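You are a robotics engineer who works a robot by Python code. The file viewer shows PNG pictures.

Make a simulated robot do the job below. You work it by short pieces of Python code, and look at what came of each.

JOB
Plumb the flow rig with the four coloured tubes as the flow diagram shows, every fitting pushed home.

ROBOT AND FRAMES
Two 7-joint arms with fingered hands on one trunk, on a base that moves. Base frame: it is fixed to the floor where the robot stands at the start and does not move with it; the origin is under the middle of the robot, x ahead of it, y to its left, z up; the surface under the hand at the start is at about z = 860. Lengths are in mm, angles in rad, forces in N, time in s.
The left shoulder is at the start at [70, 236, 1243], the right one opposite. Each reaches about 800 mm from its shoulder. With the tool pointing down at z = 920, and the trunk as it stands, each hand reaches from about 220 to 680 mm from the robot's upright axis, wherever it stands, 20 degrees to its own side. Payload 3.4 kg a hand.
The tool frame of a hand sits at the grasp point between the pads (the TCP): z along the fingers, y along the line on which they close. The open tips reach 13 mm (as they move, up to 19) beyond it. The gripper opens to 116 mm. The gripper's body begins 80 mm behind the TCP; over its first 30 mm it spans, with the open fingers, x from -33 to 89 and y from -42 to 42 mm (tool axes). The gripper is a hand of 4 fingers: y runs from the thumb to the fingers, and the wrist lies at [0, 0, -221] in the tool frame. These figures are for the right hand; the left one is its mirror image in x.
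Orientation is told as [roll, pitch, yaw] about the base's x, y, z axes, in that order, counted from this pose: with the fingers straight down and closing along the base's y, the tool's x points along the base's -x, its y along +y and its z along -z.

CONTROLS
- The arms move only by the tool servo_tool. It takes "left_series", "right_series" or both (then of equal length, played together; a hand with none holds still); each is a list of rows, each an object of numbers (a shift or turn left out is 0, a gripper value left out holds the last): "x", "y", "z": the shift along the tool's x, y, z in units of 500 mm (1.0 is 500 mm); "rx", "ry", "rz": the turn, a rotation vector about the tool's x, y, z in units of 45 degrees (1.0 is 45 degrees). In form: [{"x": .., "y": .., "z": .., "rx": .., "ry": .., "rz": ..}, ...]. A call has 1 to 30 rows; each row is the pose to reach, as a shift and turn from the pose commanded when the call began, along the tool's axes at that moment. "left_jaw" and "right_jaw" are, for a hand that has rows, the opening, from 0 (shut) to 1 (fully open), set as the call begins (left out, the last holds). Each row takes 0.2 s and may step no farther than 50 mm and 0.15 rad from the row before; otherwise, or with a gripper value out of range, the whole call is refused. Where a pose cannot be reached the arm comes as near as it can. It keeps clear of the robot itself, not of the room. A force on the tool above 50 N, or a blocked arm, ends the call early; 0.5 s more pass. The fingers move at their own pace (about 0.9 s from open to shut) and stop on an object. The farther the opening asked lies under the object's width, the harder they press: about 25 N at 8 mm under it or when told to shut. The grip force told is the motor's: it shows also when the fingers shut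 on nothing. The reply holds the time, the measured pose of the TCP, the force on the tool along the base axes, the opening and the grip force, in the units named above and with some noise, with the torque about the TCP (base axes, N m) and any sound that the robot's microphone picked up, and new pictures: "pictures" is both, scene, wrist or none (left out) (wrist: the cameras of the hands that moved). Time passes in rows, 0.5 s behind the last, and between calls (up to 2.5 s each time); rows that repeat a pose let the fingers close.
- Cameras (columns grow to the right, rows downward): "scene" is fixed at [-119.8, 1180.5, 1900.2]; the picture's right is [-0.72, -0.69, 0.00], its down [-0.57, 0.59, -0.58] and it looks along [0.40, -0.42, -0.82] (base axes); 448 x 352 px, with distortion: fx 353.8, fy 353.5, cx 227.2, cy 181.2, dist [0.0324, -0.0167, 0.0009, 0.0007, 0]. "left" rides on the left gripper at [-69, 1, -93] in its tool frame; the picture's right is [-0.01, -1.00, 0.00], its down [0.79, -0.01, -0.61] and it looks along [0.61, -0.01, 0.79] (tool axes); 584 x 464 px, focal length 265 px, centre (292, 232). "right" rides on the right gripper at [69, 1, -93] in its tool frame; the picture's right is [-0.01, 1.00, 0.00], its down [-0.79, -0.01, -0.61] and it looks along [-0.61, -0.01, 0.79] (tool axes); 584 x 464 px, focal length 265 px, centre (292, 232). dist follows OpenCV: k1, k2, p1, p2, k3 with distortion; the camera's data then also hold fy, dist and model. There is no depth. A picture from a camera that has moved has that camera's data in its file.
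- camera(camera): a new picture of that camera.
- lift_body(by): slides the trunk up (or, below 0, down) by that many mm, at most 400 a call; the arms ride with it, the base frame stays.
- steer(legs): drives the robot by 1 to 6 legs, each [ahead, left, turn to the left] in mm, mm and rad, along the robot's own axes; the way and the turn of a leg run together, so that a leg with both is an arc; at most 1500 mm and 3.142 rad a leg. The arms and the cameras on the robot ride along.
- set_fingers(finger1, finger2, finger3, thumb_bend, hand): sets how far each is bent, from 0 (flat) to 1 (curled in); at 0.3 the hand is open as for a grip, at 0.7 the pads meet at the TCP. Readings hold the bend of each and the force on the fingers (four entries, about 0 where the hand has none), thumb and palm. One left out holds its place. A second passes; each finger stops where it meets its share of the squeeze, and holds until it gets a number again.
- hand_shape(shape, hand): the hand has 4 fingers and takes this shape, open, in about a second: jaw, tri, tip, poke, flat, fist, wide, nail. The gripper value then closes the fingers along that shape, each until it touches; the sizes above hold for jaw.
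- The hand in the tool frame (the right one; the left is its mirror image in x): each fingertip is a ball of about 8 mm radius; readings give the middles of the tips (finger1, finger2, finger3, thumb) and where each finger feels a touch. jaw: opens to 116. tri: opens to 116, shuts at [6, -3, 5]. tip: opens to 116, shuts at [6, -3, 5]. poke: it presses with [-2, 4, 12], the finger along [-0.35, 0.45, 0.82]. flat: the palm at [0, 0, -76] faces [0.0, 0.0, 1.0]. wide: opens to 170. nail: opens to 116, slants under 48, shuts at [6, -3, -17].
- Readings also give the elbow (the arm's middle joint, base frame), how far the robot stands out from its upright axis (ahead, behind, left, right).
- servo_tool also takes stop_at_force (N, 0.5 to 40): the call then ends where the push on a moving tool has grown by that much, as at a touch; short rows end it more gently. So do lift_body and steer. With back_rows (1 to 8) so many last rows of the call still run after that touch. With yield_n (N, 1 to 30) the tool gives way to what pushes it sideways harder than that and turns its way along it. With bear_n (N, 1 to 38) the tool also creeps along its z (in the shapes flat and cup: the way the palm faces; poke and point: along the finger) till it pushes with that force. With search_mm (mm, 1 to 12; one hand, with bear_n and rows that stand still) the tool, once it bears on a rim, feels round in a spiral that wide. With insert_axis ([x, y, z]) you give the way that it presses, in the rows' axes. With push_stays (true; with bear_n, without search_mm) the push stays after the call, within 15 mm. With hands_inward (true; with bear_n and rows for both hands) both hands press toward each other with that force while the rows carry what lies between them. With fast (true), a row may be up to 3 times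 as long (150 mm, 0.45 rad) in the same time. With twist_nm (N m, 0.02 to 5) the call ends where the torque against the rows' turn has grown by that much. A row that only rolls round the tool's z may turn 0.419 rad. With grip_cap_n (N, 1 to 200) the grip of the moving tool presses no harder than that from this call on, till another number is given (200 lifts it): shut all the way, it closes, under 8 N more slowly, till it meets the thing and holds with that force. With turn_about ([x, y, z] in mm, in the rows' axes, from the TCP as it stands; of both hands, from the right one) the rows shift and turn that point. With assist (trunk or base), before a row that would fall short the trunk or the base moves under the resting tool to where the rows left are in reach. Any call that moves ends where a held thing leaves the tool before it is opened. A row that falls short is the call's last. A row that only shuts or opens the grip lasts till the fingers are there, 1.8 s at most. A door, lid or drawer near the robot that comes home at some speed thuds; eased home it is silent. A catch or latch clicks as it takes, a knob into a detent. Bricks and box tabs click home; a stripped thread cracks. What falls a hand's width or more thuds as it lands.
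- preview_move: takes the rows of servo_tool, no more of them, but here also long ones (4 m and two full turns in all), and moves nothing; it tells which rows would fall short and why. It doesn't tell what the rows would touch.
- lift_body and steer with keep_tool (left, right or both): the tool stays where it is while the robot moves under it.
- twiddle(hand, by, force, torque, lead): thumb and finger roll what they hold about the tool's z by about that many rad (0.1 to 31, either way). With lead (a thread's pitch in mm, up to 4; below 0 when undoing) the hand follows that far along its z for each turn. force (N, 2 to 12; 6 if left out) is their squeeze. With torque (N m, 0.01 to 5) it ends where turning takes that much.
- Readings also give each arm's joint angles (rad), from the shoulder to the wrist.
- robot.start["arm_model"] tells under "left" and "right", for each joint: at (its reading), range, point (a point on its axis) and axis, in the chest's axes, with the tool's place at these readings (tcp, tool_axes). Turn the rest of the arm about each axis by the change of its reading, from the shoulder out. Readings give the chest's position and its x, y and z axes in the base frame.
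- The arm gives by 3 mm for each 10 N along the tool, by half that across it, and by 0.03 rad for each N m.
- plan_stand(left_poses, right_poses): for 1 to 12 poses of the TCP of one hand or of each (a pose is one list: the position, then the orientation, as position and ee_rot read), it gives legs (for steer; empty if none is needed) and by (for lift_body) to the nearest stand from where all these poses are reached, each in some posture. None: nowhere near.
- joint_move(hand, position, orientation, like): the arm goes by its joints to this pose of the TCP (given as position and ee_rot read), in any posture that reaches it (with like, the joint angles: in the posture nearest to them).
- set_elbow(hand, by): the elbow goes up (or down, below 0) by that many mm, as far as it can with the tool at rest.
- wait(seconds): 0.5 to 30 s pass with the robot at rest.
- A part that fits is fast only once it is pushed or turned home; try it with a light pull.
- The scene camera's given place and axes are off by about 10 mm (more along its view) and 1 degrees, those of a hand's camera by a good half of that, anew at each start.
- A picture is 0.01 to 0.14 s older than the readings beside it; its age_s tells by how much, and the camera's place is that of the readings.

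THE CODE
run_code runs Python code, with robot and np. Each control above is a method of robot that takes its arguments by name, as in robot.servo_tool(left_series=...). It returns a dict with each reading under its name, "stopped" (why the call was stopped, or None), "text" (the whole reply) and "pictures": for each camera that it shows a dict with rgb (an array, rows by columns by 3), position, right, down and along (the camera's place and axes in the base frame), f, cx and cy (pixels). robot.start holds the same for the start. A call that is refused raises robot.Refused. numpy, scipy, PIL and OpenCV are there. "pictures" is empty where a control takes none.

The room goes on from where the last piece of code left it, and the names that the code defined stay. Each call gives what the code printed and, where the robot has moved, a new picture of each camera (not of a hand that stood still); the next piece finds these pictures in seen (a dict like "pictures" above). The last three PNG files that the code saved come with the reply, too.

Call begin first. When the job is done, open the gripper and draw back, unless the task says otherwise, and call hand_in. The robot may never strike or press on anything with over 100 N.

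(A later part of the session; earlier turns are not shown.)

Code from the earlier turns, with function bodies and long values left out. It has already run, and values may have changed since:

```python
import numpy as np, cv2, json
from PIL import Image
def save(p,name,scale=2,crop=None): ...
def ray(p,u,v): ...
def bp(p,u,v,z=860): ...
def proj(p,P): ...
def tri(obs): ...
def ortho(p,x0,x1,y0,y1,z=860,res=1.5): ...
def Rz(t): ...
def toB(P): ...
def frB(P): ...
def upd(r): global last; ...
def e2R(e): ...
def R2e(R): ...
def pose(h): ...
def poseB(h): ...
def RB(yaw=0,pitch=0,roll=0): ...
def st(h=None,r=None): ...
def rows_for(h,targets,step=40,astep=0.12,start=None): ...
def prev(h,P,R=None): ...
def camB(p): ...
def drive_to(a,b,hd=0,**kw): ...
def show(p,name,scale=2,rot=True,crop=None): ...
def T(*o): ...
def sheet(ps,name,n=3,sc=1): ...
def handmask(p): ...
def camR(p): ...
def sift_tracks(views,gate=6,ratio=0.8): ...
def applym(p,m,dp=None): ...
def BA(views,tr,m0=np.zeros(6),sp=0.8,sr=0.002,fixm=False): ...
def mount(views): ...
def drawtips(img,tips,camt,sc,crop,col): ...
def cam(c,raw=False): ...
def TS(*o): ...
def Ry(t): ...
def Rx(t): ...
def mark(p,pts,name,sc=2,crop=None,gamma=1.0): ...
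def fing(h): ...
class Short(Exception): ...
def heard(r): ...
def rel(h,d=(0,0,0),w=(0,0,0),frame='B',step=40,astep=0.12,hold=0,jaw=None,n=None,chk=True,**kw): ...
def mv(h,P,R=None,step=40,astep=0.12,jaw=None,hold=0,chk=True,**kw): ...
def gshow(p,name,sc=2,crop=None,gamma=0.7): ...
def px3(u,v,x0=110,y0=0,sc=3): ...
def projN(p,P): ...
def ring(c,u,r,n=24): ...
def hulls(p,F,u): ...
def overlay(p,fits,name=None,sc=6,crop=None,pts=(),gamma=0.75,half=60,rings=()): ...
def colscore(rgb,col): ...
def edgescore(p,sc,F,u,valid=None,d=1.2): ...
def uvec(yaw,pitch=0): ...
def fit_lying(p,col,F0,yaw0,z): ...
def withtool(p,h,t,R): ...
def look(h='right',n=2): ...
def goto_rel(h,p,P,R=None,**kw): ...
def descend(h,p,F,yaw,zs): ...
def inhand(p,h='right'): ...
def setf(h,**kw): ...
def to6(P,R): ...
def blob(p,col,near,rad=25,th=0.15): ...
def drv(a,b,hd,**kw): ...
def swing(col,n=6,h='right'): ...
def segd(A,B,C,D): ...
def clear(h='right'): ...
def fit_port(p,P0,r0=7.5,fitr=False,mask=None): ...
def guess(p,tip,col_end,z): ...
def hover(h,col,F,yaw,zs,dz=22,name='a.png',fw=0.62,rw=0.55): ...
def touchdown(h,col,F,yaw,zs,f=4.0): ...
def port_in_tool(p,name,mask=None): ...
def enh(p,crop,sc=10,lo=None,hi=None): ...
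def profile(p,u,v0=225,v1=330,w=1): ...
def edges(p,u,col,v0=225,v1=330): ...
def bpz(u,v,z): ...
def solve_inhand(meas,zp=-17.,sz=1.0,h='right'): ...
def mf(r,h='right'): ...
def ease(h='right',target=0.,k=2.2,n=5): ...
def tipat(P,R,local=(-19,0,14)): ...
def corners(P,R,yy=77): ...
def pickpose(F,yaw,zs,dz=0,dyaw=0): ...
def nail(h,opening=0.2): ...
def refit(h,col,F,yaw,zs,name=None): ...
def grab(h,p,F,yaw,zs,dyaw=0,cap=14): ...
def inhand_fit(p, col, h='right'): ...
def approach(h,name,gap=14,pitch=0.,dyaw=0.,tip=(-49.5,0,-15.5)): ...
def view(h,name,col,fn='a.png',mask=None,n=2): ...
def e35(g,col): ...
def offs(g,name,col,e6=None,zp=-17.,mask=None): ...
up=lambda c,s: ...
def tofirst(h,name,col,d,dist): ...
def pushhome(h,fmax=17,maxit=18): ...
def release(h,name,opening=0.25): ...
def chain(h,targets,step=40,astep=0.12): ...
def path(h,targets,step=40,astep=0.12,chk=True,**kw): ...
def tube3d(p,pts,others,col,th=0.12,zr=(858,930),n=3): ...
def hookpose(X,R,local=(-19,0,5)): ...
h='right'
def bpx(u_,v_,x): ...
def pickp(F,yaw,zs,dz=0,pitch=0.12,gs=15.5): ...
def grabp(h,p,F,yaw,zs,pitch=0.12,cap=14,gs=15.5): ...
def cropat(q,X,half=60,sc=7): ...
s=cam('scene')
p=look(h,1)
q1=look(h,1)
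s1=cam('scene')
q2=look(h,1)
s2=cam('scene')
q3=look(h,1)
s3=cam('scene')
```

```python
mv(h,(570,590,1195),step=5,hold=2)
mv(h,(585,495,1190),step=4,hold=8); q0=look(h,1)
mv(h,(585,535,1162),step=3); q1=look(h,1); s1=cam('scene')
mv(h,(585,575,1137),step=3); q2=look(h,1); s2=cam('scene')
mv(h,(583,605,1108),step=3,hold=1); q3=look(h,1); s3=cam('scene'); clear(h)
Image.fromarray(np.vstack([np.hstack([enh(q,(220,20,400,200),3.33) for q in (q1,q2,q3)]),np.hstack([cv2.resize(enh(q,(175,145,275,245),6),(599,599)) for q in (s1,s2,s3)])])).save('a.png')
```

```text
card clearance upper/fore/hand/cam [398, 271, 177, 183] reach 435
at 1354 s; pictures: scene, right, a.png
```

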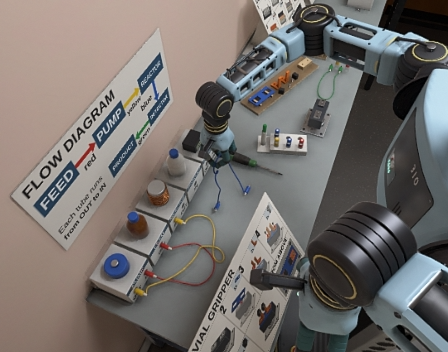

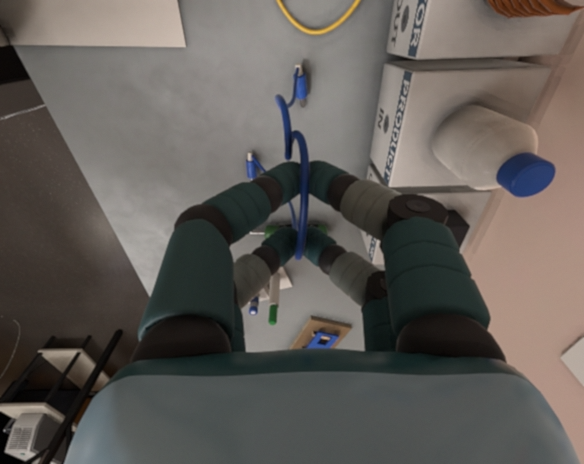

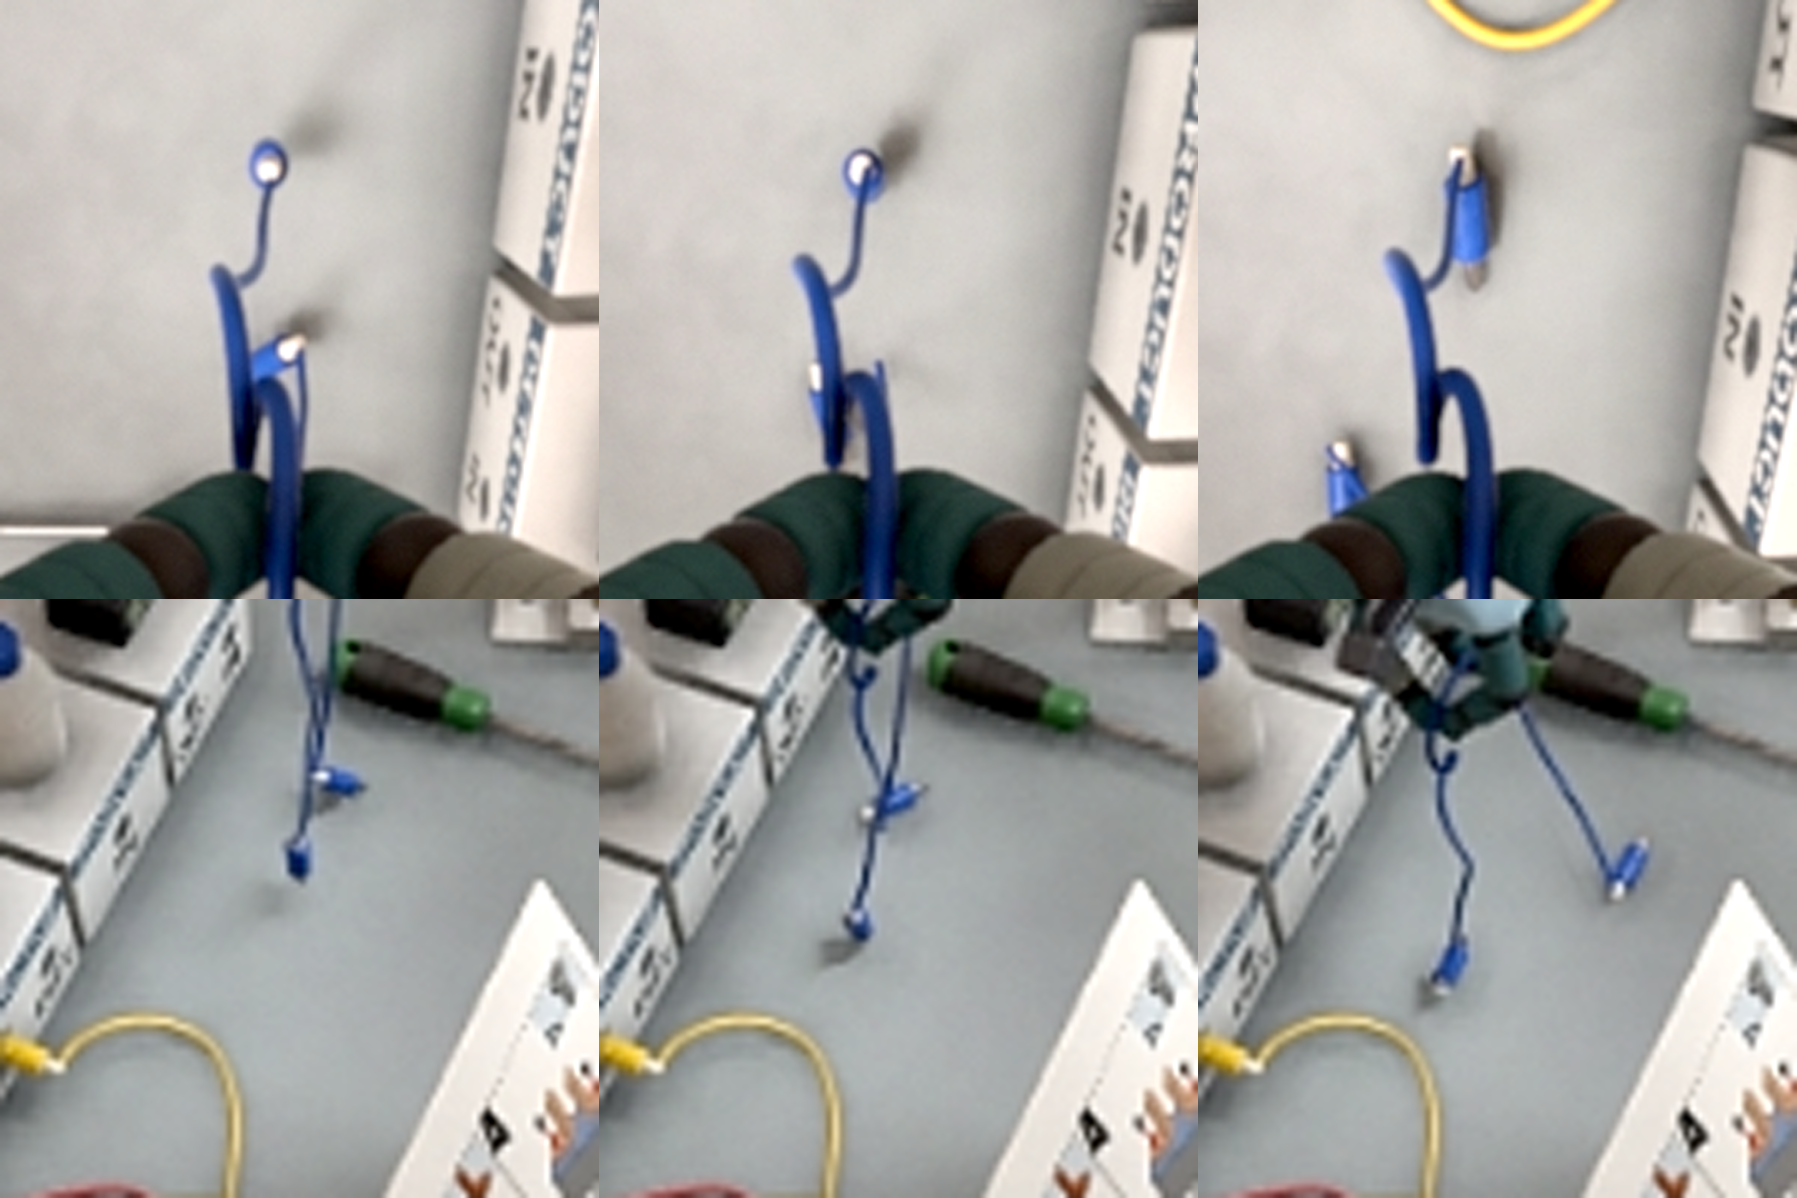

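```python
mv(h,(525,595,1070),RB(np.radians(-100)),step=4); q1=look(h,1); s1=cam('scene'); clear(h)
mv(h,(460,560,1020),RB(np.radians(-108)),step=5); q2=look(h,1); s2=cam('scene'); clear(h)
mv(h,(405,552,965),step=5,stop_at_force=6); q3=look(h,1); s3=cam('scene'); clear(h)
Image.fromarray(np.vstack([np.hstack([q['rgb'] for q in (q1,q2,q3)]),np.hstack([cv2.resize(enh(q,(190,140,310,235),5),(584,464)) for q in (s1,s2,s3)])])).save('a.png')
```

```text
card clearance upper/fore/hand/cam [404, 210, 130, 126] reach 390
card clearance upper/fore/hand/cam [415, 163, 114, 76] reach 346
card clearance upper/fore/hand/cam [411, 131, 117, 76] reach 338
at 1367 s; pictures: scene, right, a.png
```

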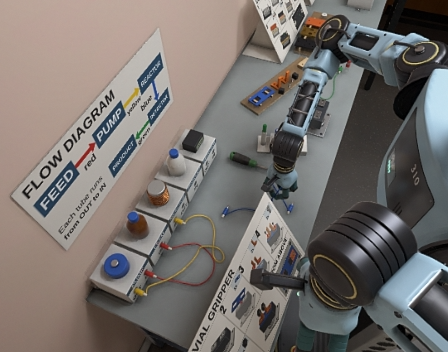

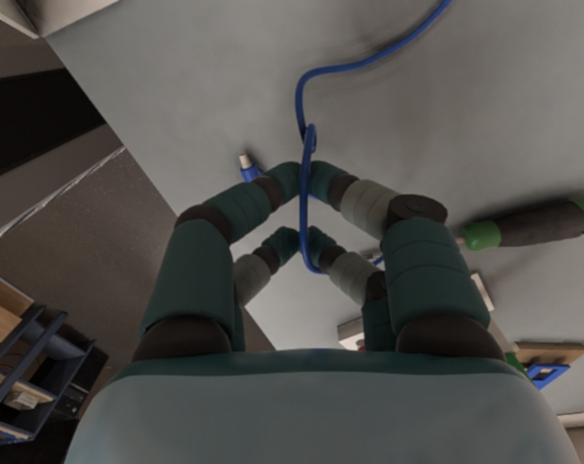

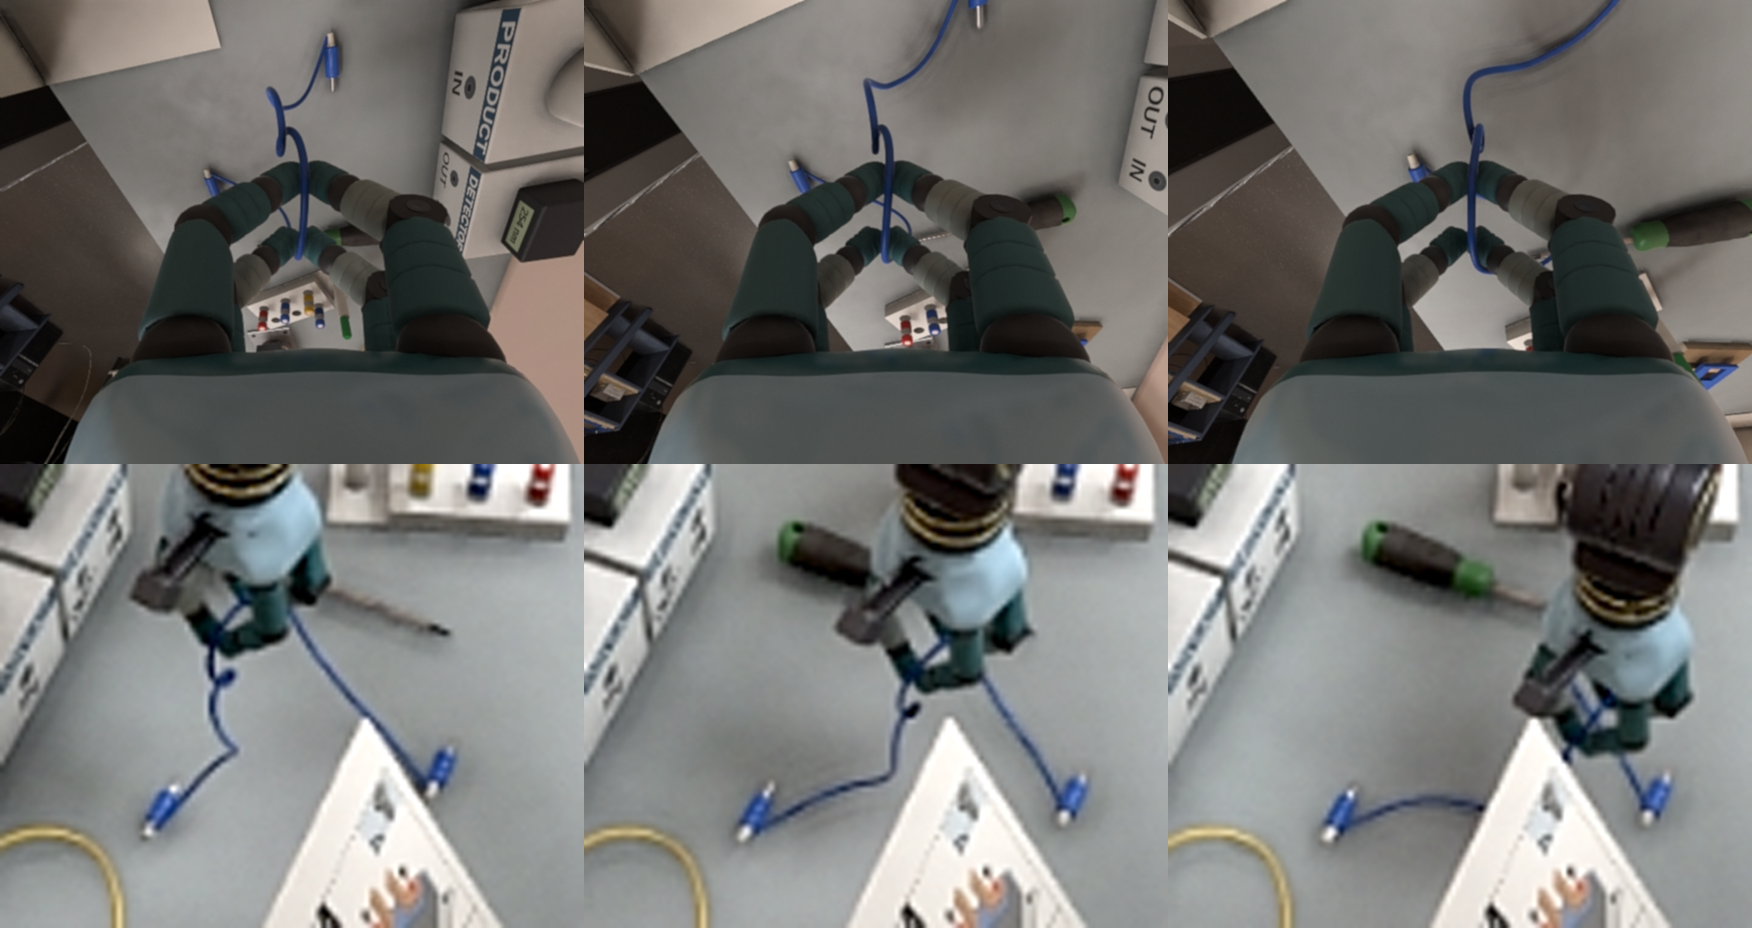

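```python
mv(h,(440,560,925),step=4,stop_at_force=6); q1=look(h,1); clear(h)
rel(h,jaw=0.5,hold=6); q2=look(h,1)
mv(h,(480,545,1040),RB(np.radians(-90)),step=12); clear(h)
mv(h,(485,545,1110),step=12,jaw=1.0,hold=2)
p=look(h,2); sheet([q1,q2],'b.png',2,1.4); gshow(p,'a.png',2.5)
```

```text
card clearance upper/fore/hand/cam [393, 112, 110, 92] reach 390
card clearance upper/fore/hand/cam [422, 194, 137, 84] reach 349
at 1377 s; pictures: scene, right, b.png, a.png
```

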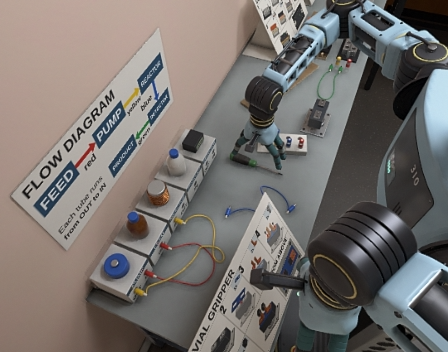

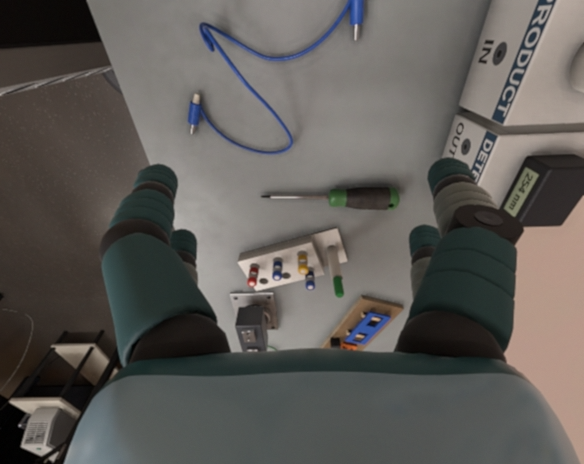

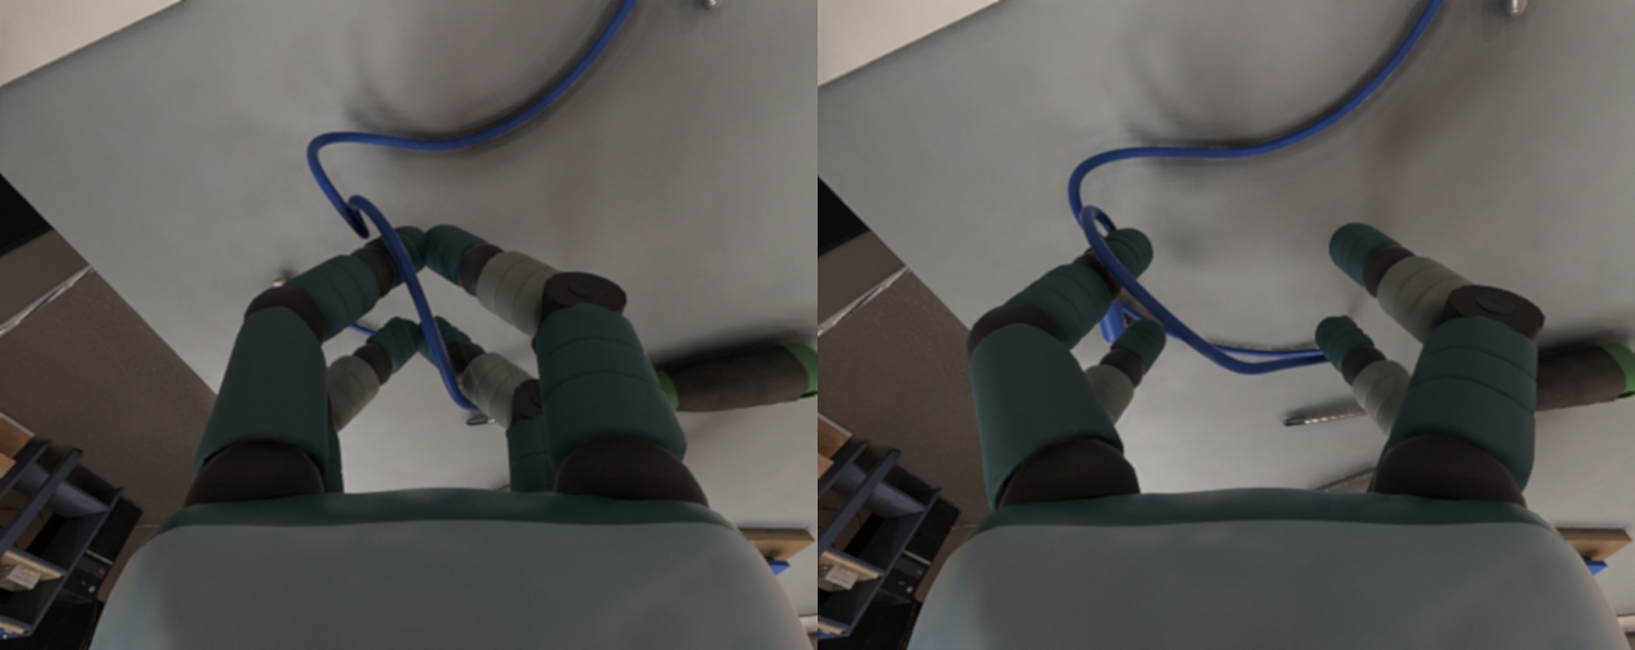

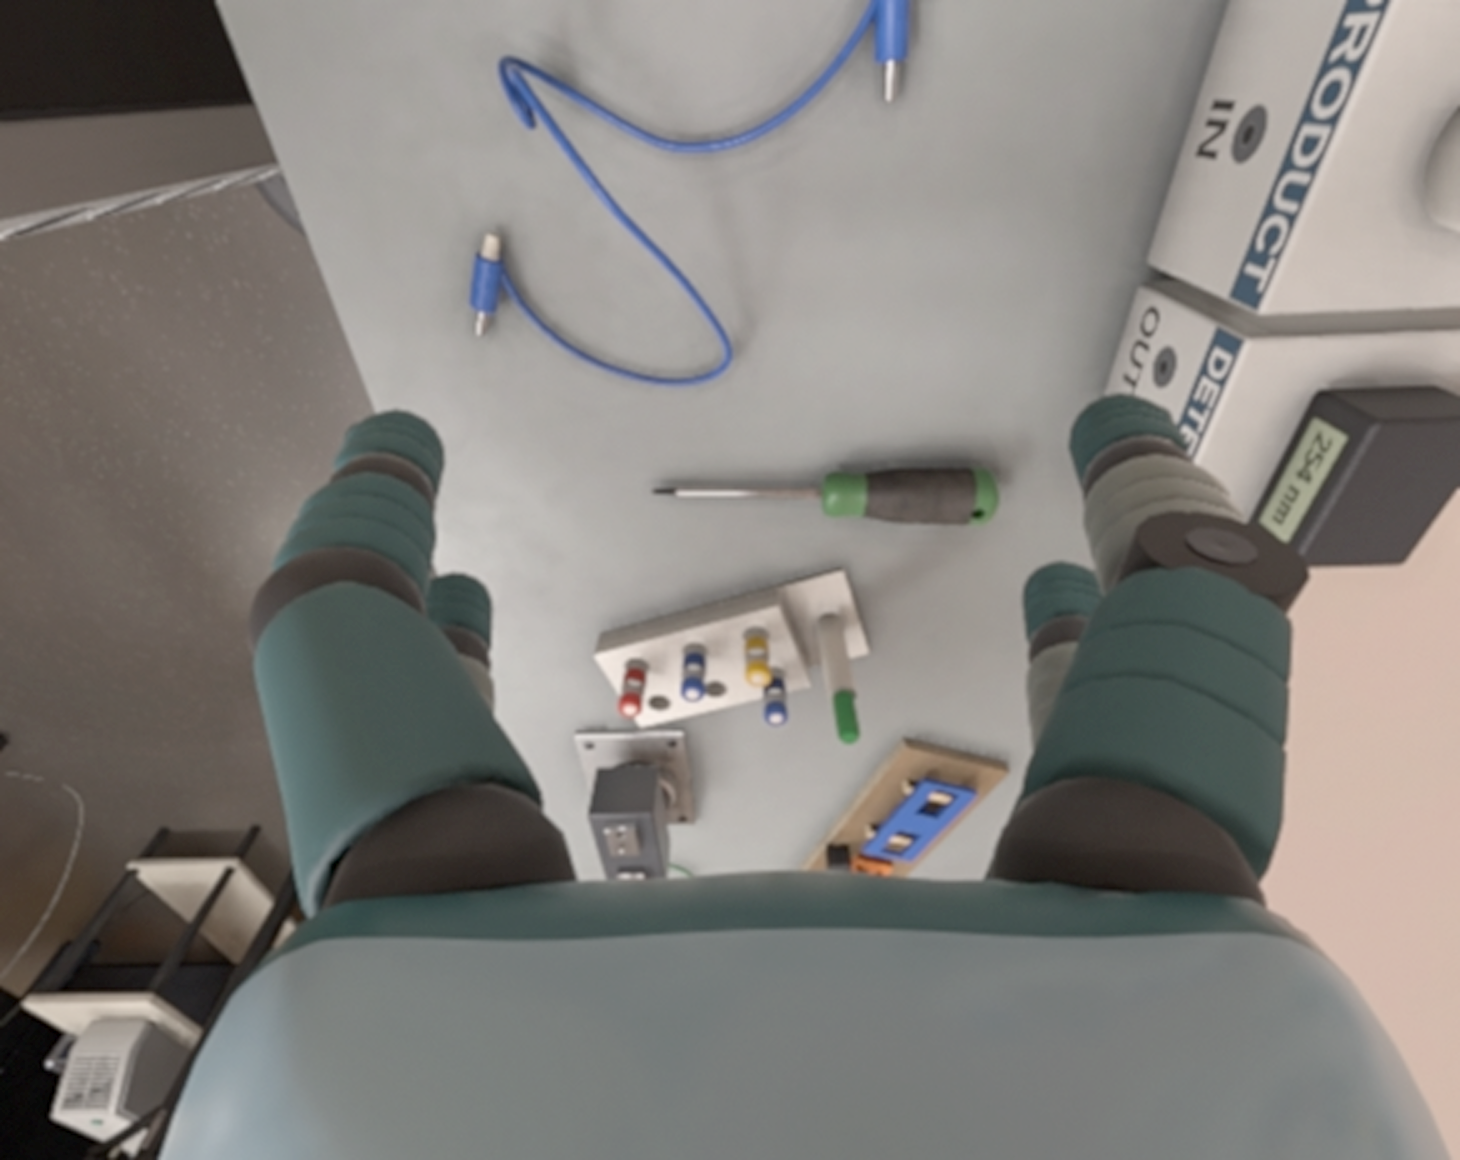

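```python
def tubemap(q,F,yaw,col='blue',z=864,rmax=45):
    sc=colscore(q['rgb'],col); th=0.4*np.percentile(sc[sc>0.05],90); vv,uu=np.nonzero(sc>th)
    u=uvec(yaw); v=uvec(yaw+np.pi/2); out=[]
    for a,b in zip(uu,vv):
        X=bp(q,a+.5,b+.5,z)-F; out.append((X@u,X@v))
    return np.array(out)
def topview(q,F,yaw,z=866,half=70,sc=6,marks=(),name=None):
    u=uvec(yaw); v=uvec(yaw+np.pi/2); n=2*half*sc
    S,L=np.meshgrid((half-(np.arange(n)+.5)/sc)-10,half-(np.arange(n)+.5)/sc,indexing='ij')
    X=np.array(F)[None,:]+S.reshape(-1,1)*u+L.reshape(-1,1)*v; X[:,2]=z
    px=projN(q,X).astype(np.float32)-.5
    im=cv2.remap(q['rgb'],px[:,0].reshape(n,n),px[:,1].reshape(n,n),cv2.INTER_CUBIC)
    im=np.ascontiguousarray((255*(im/255.)**0.7).astype(np.uint8))
    f=lambda s_,l_:(int((half-l_)*sc),int((half-10-s_)*sc))
    for s_ in range(-70,61,10):
        for l_ in range(-60,61,10): cv2.circle(im,f(s_,l_),1,(255,255,0),-1)
    cv2.drawMarker(im,f(0,0),(255,0,0),cv2.MARKER_CROSS,14,1)
    for s_,l_ in marks: cv2.circle(im,f(s_,l_),8*sc,(255,0,255),1)
    if name: Image.fromarray(im).save(name)
    return im
F=bp(p,891/2.5,58/2.5,867); yaw=np.radians(-92); print(F)
R=RB(yaw); mv(h,(560,610,1030),R,step=15,jaw=0.7); clear(h)
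mv(h,(F[0],F[1]-5,925),R,step=12,hold=2,stop_at_force=5); clear(h)
p,F,yaw=refit(h,'blue',F,yaw,860,'b.png')
topview(p,F,yaw,marks=[(9,13),(9,-13)],name='a.png');
```

```text
[547.3 621.2 867. ]
card clearance upper/fore/hand/cam [382, 199, 155, 146] reach 440
card clearance upper/fore/hand/cam [330, 143, 142, 137] reach 483
fit [546.6 619.9 867. ] -85.6 in tool [ 3.  -0.8 59.1]
at 1385 s; pictures: scene, right, b.png, a.png
```

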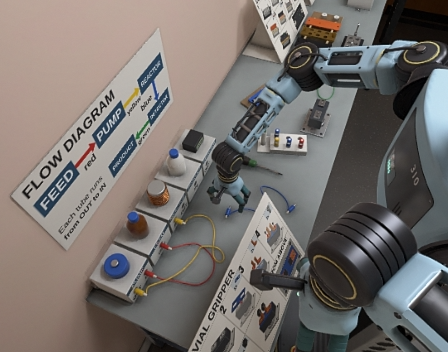

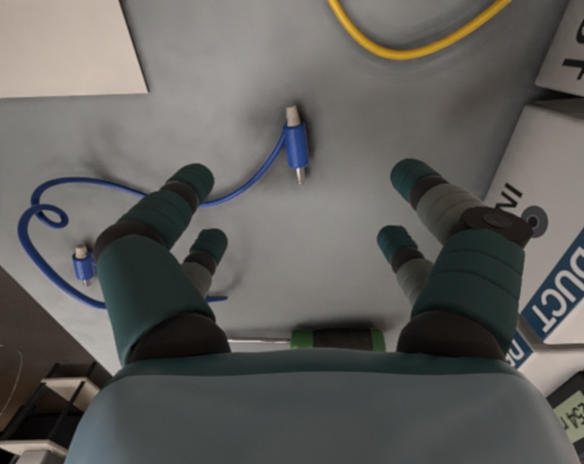

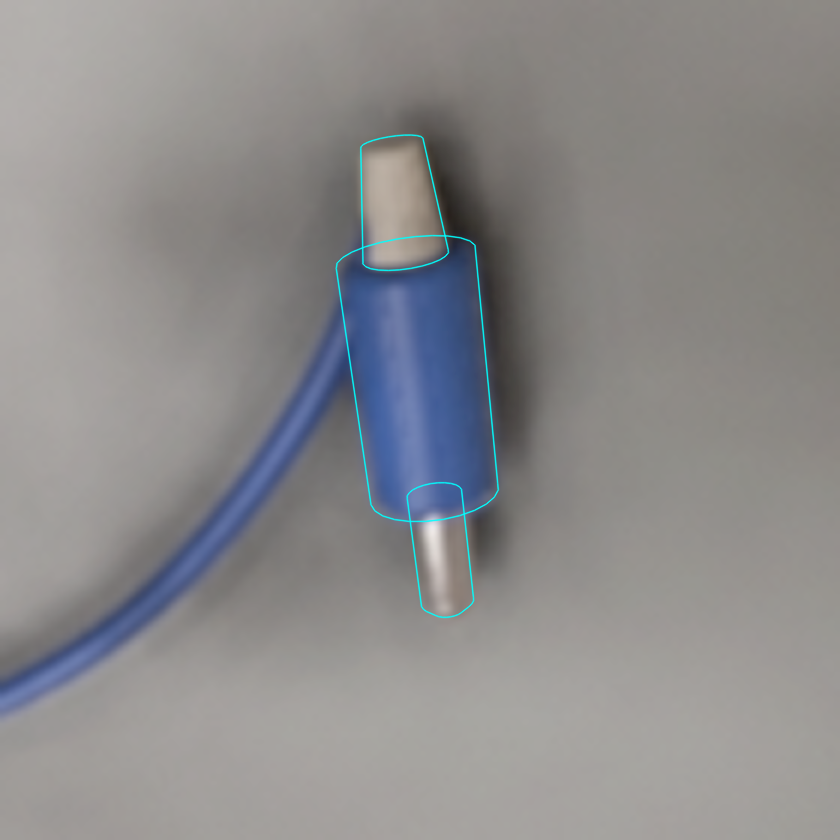

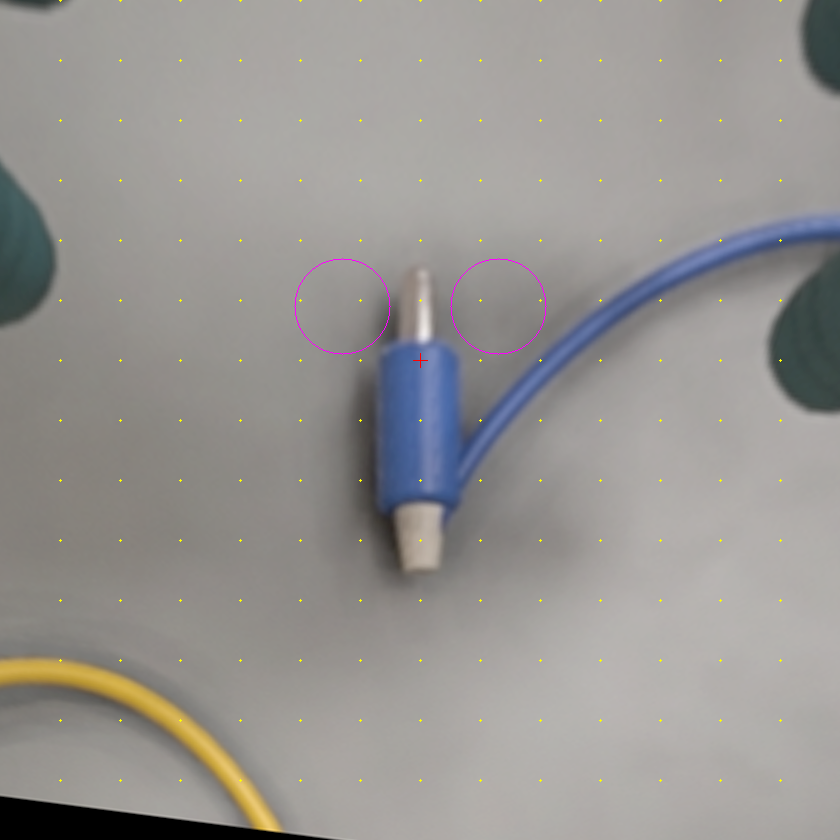

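```python
def noseturn(h,p,F,yaw,dy,zs=860,shift=(0,0,0),s=8.5):
    R=RB(yaw); loc=np.array([19,0,5.]); X=np.array(F)+uvec(yaw)*s; X[2]=zs+8+14
    goto_rel(h,p,X-R@loc,R,step=8,hold=2,jaw=0.11,stop_at_force=4); fing(h)
    p=look(h); t,Rt=p['tool']; print('pinch now',t+Rt@loc,'want',X)
    X[2]=zs+8+4; goto_rel(h,p,X-R@loc,R,step=3,hold=1,stop_at_force=3,chk=False)
    rel(h,(0,0,-8),step=0.7,stop_at_force=2,chk=False); z=poseB(h)[0][2]; print('touch z',z); q0=look(h,1)
    if abs(z-(zs+13))>2.5: raise Short('touch')
    rel(h,(0,0,0.7),chk=False)
    rel(h,jaw=0.0,hold=6,grip_cap_n=4,chk=False); fing(h); q1=look(h,1)
    rel(h,(0,0,1.2),chk=False)
    P0,R0=poseB(h); J=P0+R0@[19+s+31,0,5]; T=[]
    n=int(abs(dy)/0.07)+1
    for i in range(1,n+1):
        Ri=Rz(dy*i/n)@R0; T.append((J+np.array(shift)*i/n-Ri@[19+s+31,0,5],Ri))
    path(h,T,step=8,astep=0.08,chk=False,stop_at_force=4); q2=look(h,1); fing(h)
    rel(h,(0,0,-4),step=0.7,stop_at_force=2,chk=False)
    rel(h,jaw=0.14,hold=5,chk=False); rel(h,(0,0,25),step=3); q3=look(h,2)
    Image.fromarray(np.hstack([enh(q,(210,40,400,270),2.3) for q in (q0,q1,q2,q3)])).save('a.png')
    y2=yaw+dy; F2=J+np.array(shift)+uvec(y2)*31; F2[2]=zs+7
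    return F2,y2
F,yaw=noseturn(h,p,F,yaw,np.radians(72)); print(F); clear(h)
```

```text
tips [[18.8, 14.1, 4.5], [-19.2, 14.5, 4.9], [-19.5, -13.5, 5.0], [18.7, -14.0, 5.0]] ff [0.1, 0.0, 0.1, 0.1, 0.0, 0.0] bend [0.66, 0.66, 0.66, 0.66] T [-0.02, -0.02, -0.02]
pinch now [547.6 610.2 880.5] want [547.2 611.4 882. ]
STOPPED stopped in row 8 (right hand): the force on the tool changed by as much as was asked; the commanded pose now lies on the row's line, as far along as the tool got
touch z 873.9999999999999
tips [[19.0, 8.9, 4.6], [-19.5, 6.7, 3.2], [-18.8, -5.1, 3.9], [19.2, -8.6, 4.7]] ff [3.5, 0.0, 0.0, 0.1, 4.0, 0.1] bend [0.7, 0.71, 0.71, 0.7] T [0.02, 0.0, 0.0]
tips [[18.6, 7.1, 4.3], [-19.5, 6.7, 3.2], [-18.8, -5.1, 3.9], [19.0, -7.1, 5.6]] ff [3.3, 0.0, 0.0, 0.1, 3.5, 0.1] bend [0.7, 0.71, 0.71, 0.7] T [0.02, 0.02, -0.02]
STOPPED stopped in row 6 (right hand): the force on the tool changed by as much as was asked; the commanded pose now lies on the row's line, as far along as the tool got
[575.2 644.1 867. ]
card clearance upper/fore/hand/cam [274, 163, 186, 166] reach 543
at 1405 s; pictures: scene, right, a.png
```

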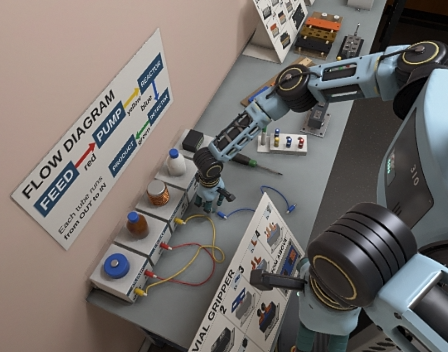

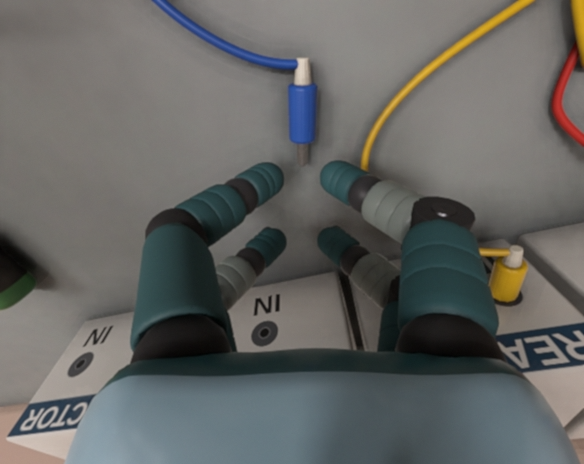

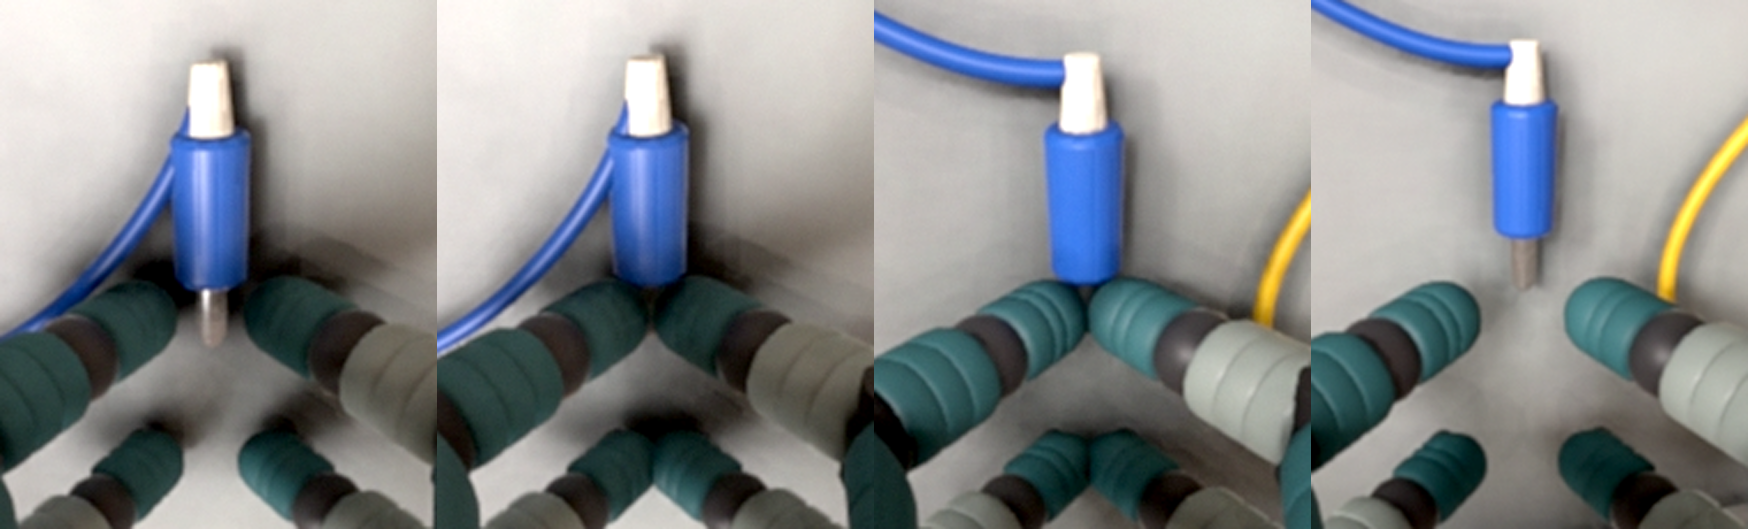

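```python
mv(h,(560,640,960),step=15); nail(h,0.19)
drv(120,680,0.29,keep_tool='right',stop_at_force=10); st(h); clear(h)
P,R=pickpose(F,yaw,860,55); mv(h,P,R,step=12,stop_at_force=5); clear(h)
P,R=pickpose(F,yaw,860,20); mv(h,P,R,step=8,hold=2,stop_at_force=4); clear(h)
p,F,yaw=refit(h,'blue',F,yaw,860,'b.png')
qa,qb=grab(h,p,F,yaw,860,cap=14)
```

```text
base [122.7 676.5] 16.4 None
right B [560.3 640.5 958.6] rpy [  0.5  -0.2 -13.5] F [ 0.5  0.2 -0.3] w 22.4 g 0.1 elb [ 499.8  380.6 1333.6] q [1.192, 0.717, -1.874, 1.728, 1.154, -1.084, 0.113]
base [122.7 676.5] 0.286 chest z 1420.5 t 1412.8 stopped None
card clearance upper/fore/hand/cam [349, 155, 146, 103] reach 420
card clearance upper/fore/hand/cam [321, 127, 127, 110] reach 445
card clearance upper/fore/hand/cam [301, 125, 129, 125] reach 468
fit [572.8 645.5 867. ] -14.0 in tool [-31.6   2.8   5.8]
STOPPED stopped in row 12 (right hand): the force on the tool changed by as much as was asked; the commanded pose now lies on the row's line, as far along as the tool got
right B [540.5 655.2 852.3] rpy [  0.1  -0.1 -13.9] F [0.  0.3 1.2] w 22.5 g 0.1 elb [ 483.2  431.  1272. ] q [0.984, 0.496, -1.927, 1.374, 1.07, -0.897, 0.117]
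base [122.7 676.4] 0.286 chest z 1421.4 t 1421.8 stopped stopped in row 12 (right hand): the force on the tool changed by as much as was asked; the commanded pose now lies on the row's line, as far along as the tool got
tips [[19.1, 18.8, -17.4], [-19.8, 18.4, -17.8], [-19.0, -19.3, -17.6], [19.0, -18.8, -18.3]] ff [0.3, 0.1, 0.1, 0.0, 0.7, 0.0] bend [0.68, 0.67, 0.68, 0.48] T [-0.01, 0.06, -0.01]
>> stopped in row 3 (right hand): the held thing left the tool; the commanded pose is now the measured one
STOPPED stopped in row 3 (right hand): the held thing left the tool; the commanded pose is now the measured one
tips [[18.6, 7.0, -19.1], [-19.7, 13.0, -17.9], [-19.0, -13.0, -18.5], [18.9, -5.6, -18.8]] ff [0.1, 5.6, 5.3, 0.0, 0.0, 0.1] bend [0.76, 0.72, 0.73, 0.54] T [0.01, -0.04, 0.01]
tips [[18.9, 6.1, -19.3], [-19.7, 11.3, -17.9], [-19.0, -12.6, -17.7], [18.8, -4.9, -18.4]] ff [0.1, 10.9, 11.4, 0.0, 0.1, 0.1] bend [0.77, 0.73, 0.73, 0.55] T [-0.02, -0.0, 0.03]
[None, [-19.5, 6.4, -17.1], [-18.9, -7.0, -17.4], None]
at 1425 s; pictures: scene, right, left, b.png, a.png
```

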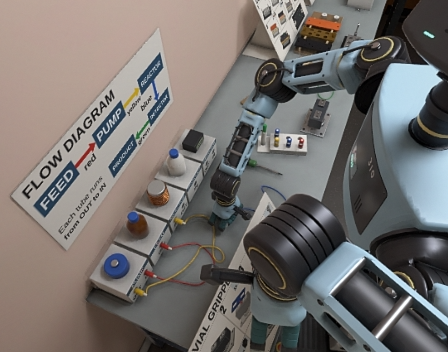

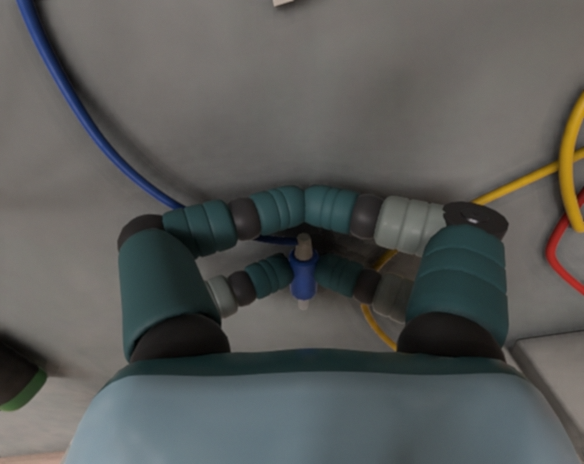

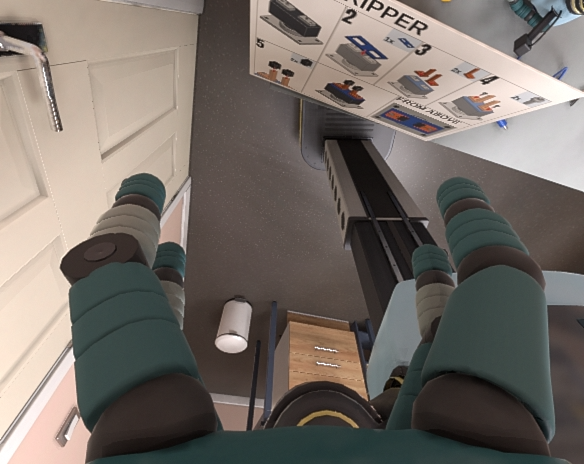

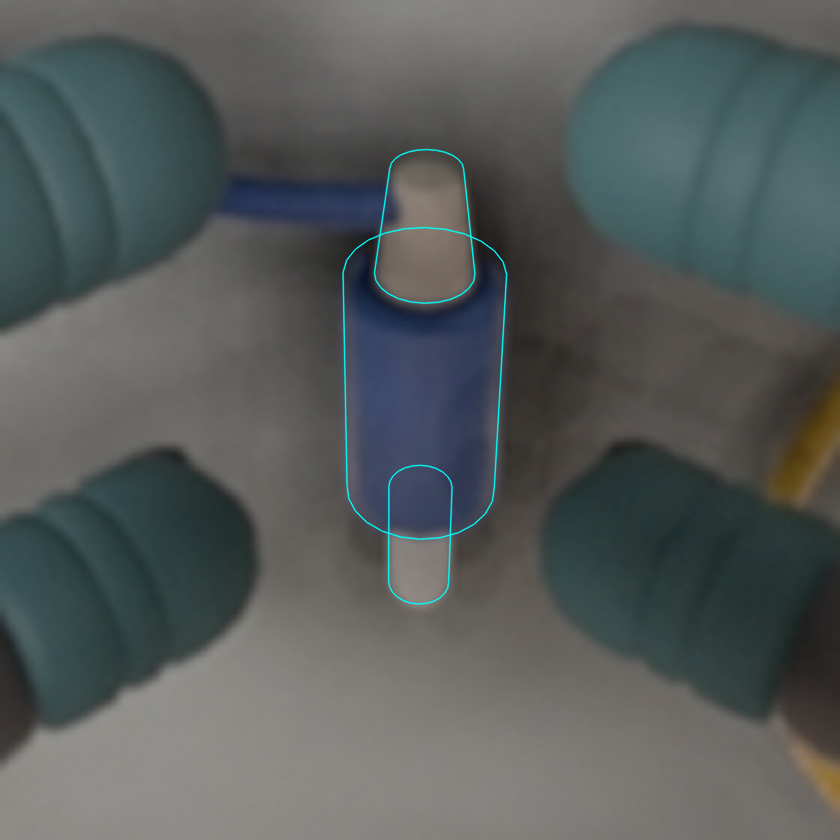

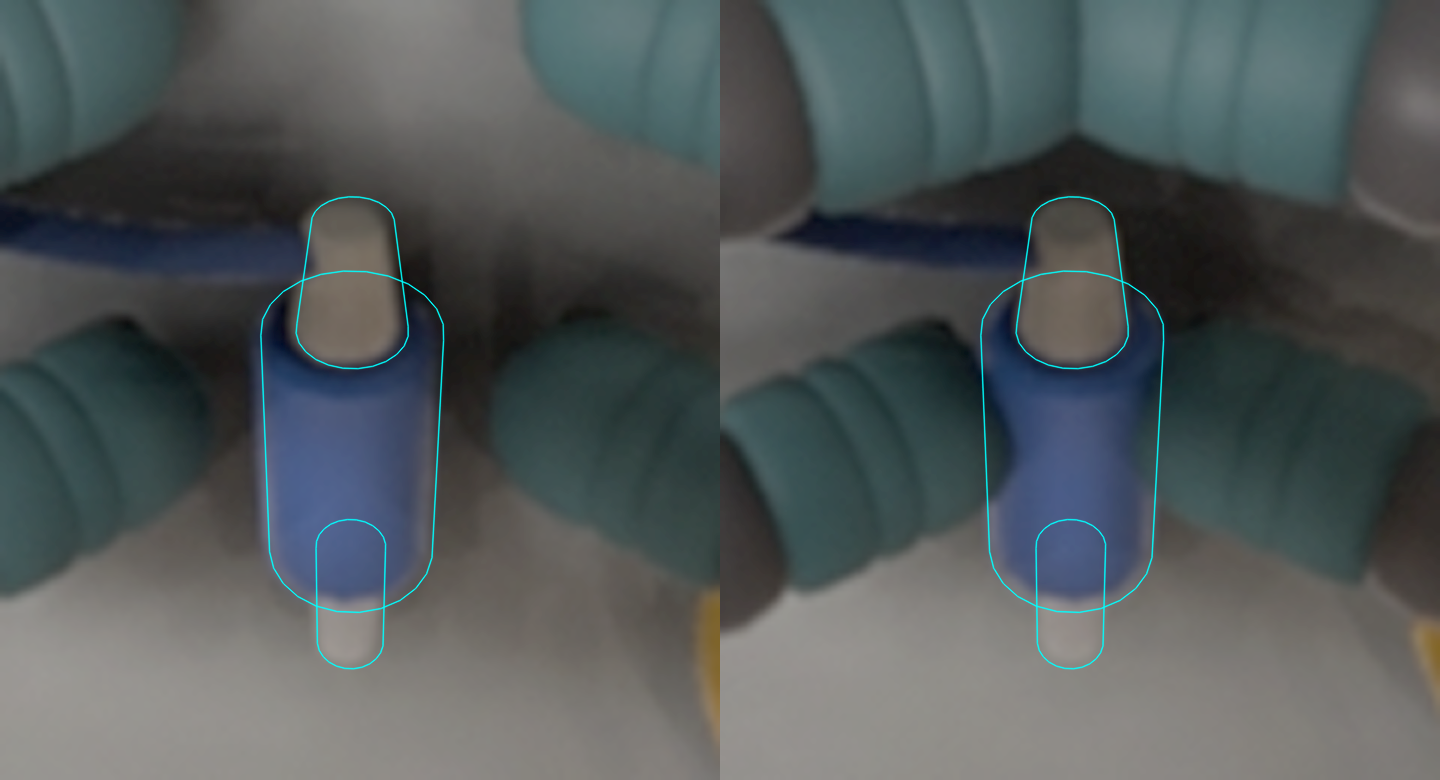

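```python
mv(h,(555,665,900),RB(-0.1),step=12,stop_at_force=5)
approach(h,'rout',gap=10,tip=(-49.5,0,-14))
g,ct=view(h,'rout','blue'); d,pt=offs(g,'rout','blue',mask=up)
```

```text
right B [621.1 683.7 889. ] rpy [-0.  -0.2  1. ] F [-0.2  0.5 -0.5] w 1.5 g 13.9 elb [ 497.2  465.7 1287.9] q [1.075, 0.379, -1.847, 1.112, 1.302, -0.97, -0.415]
base [122.7 676.4] 0.286 chest z 1421.4 t 1432.6 stopped None
card clearance upper/fore/hand/cam [271, 178, 204, 186] reach 522
tips [[18.9, 6.1, -19.3], [-19.7, 11.3, -17.9], [-19.0, -12.6, -17.7], [18.8, -4.9, -18.4]] ff [0.1, 10.5, 11.1, 0.0, 0.0, 0.1] bend [0.77, 0.73, 0.73, 0.55] T [-0.02, -0.02, -0.01]
port [680.6 685.1 904.3] tool [-57.9   0.8 -14.2] 0.54 px [304.7 317. ]
col [(260.9, 0.11), (266.7, -0.03), (300.3, -0.08)] lum [(240.1, 0.15), (260.4, -0.39), (312.1, -0.24), (321.0, 0.18), (323.5, -0.11)]
F [-30.5   0.  -17.1] pitch 0.3 tip [-44.5   0.  -17.1] res [0. 0. 0.]
{'e3': 260.9, 'e5': 300.3} port-tip (a,b,z) [12.3  1.1 -2.6] world pitch 0.4 ring score 0.59
at 1433 s; pictures: scene, right, a.png
```

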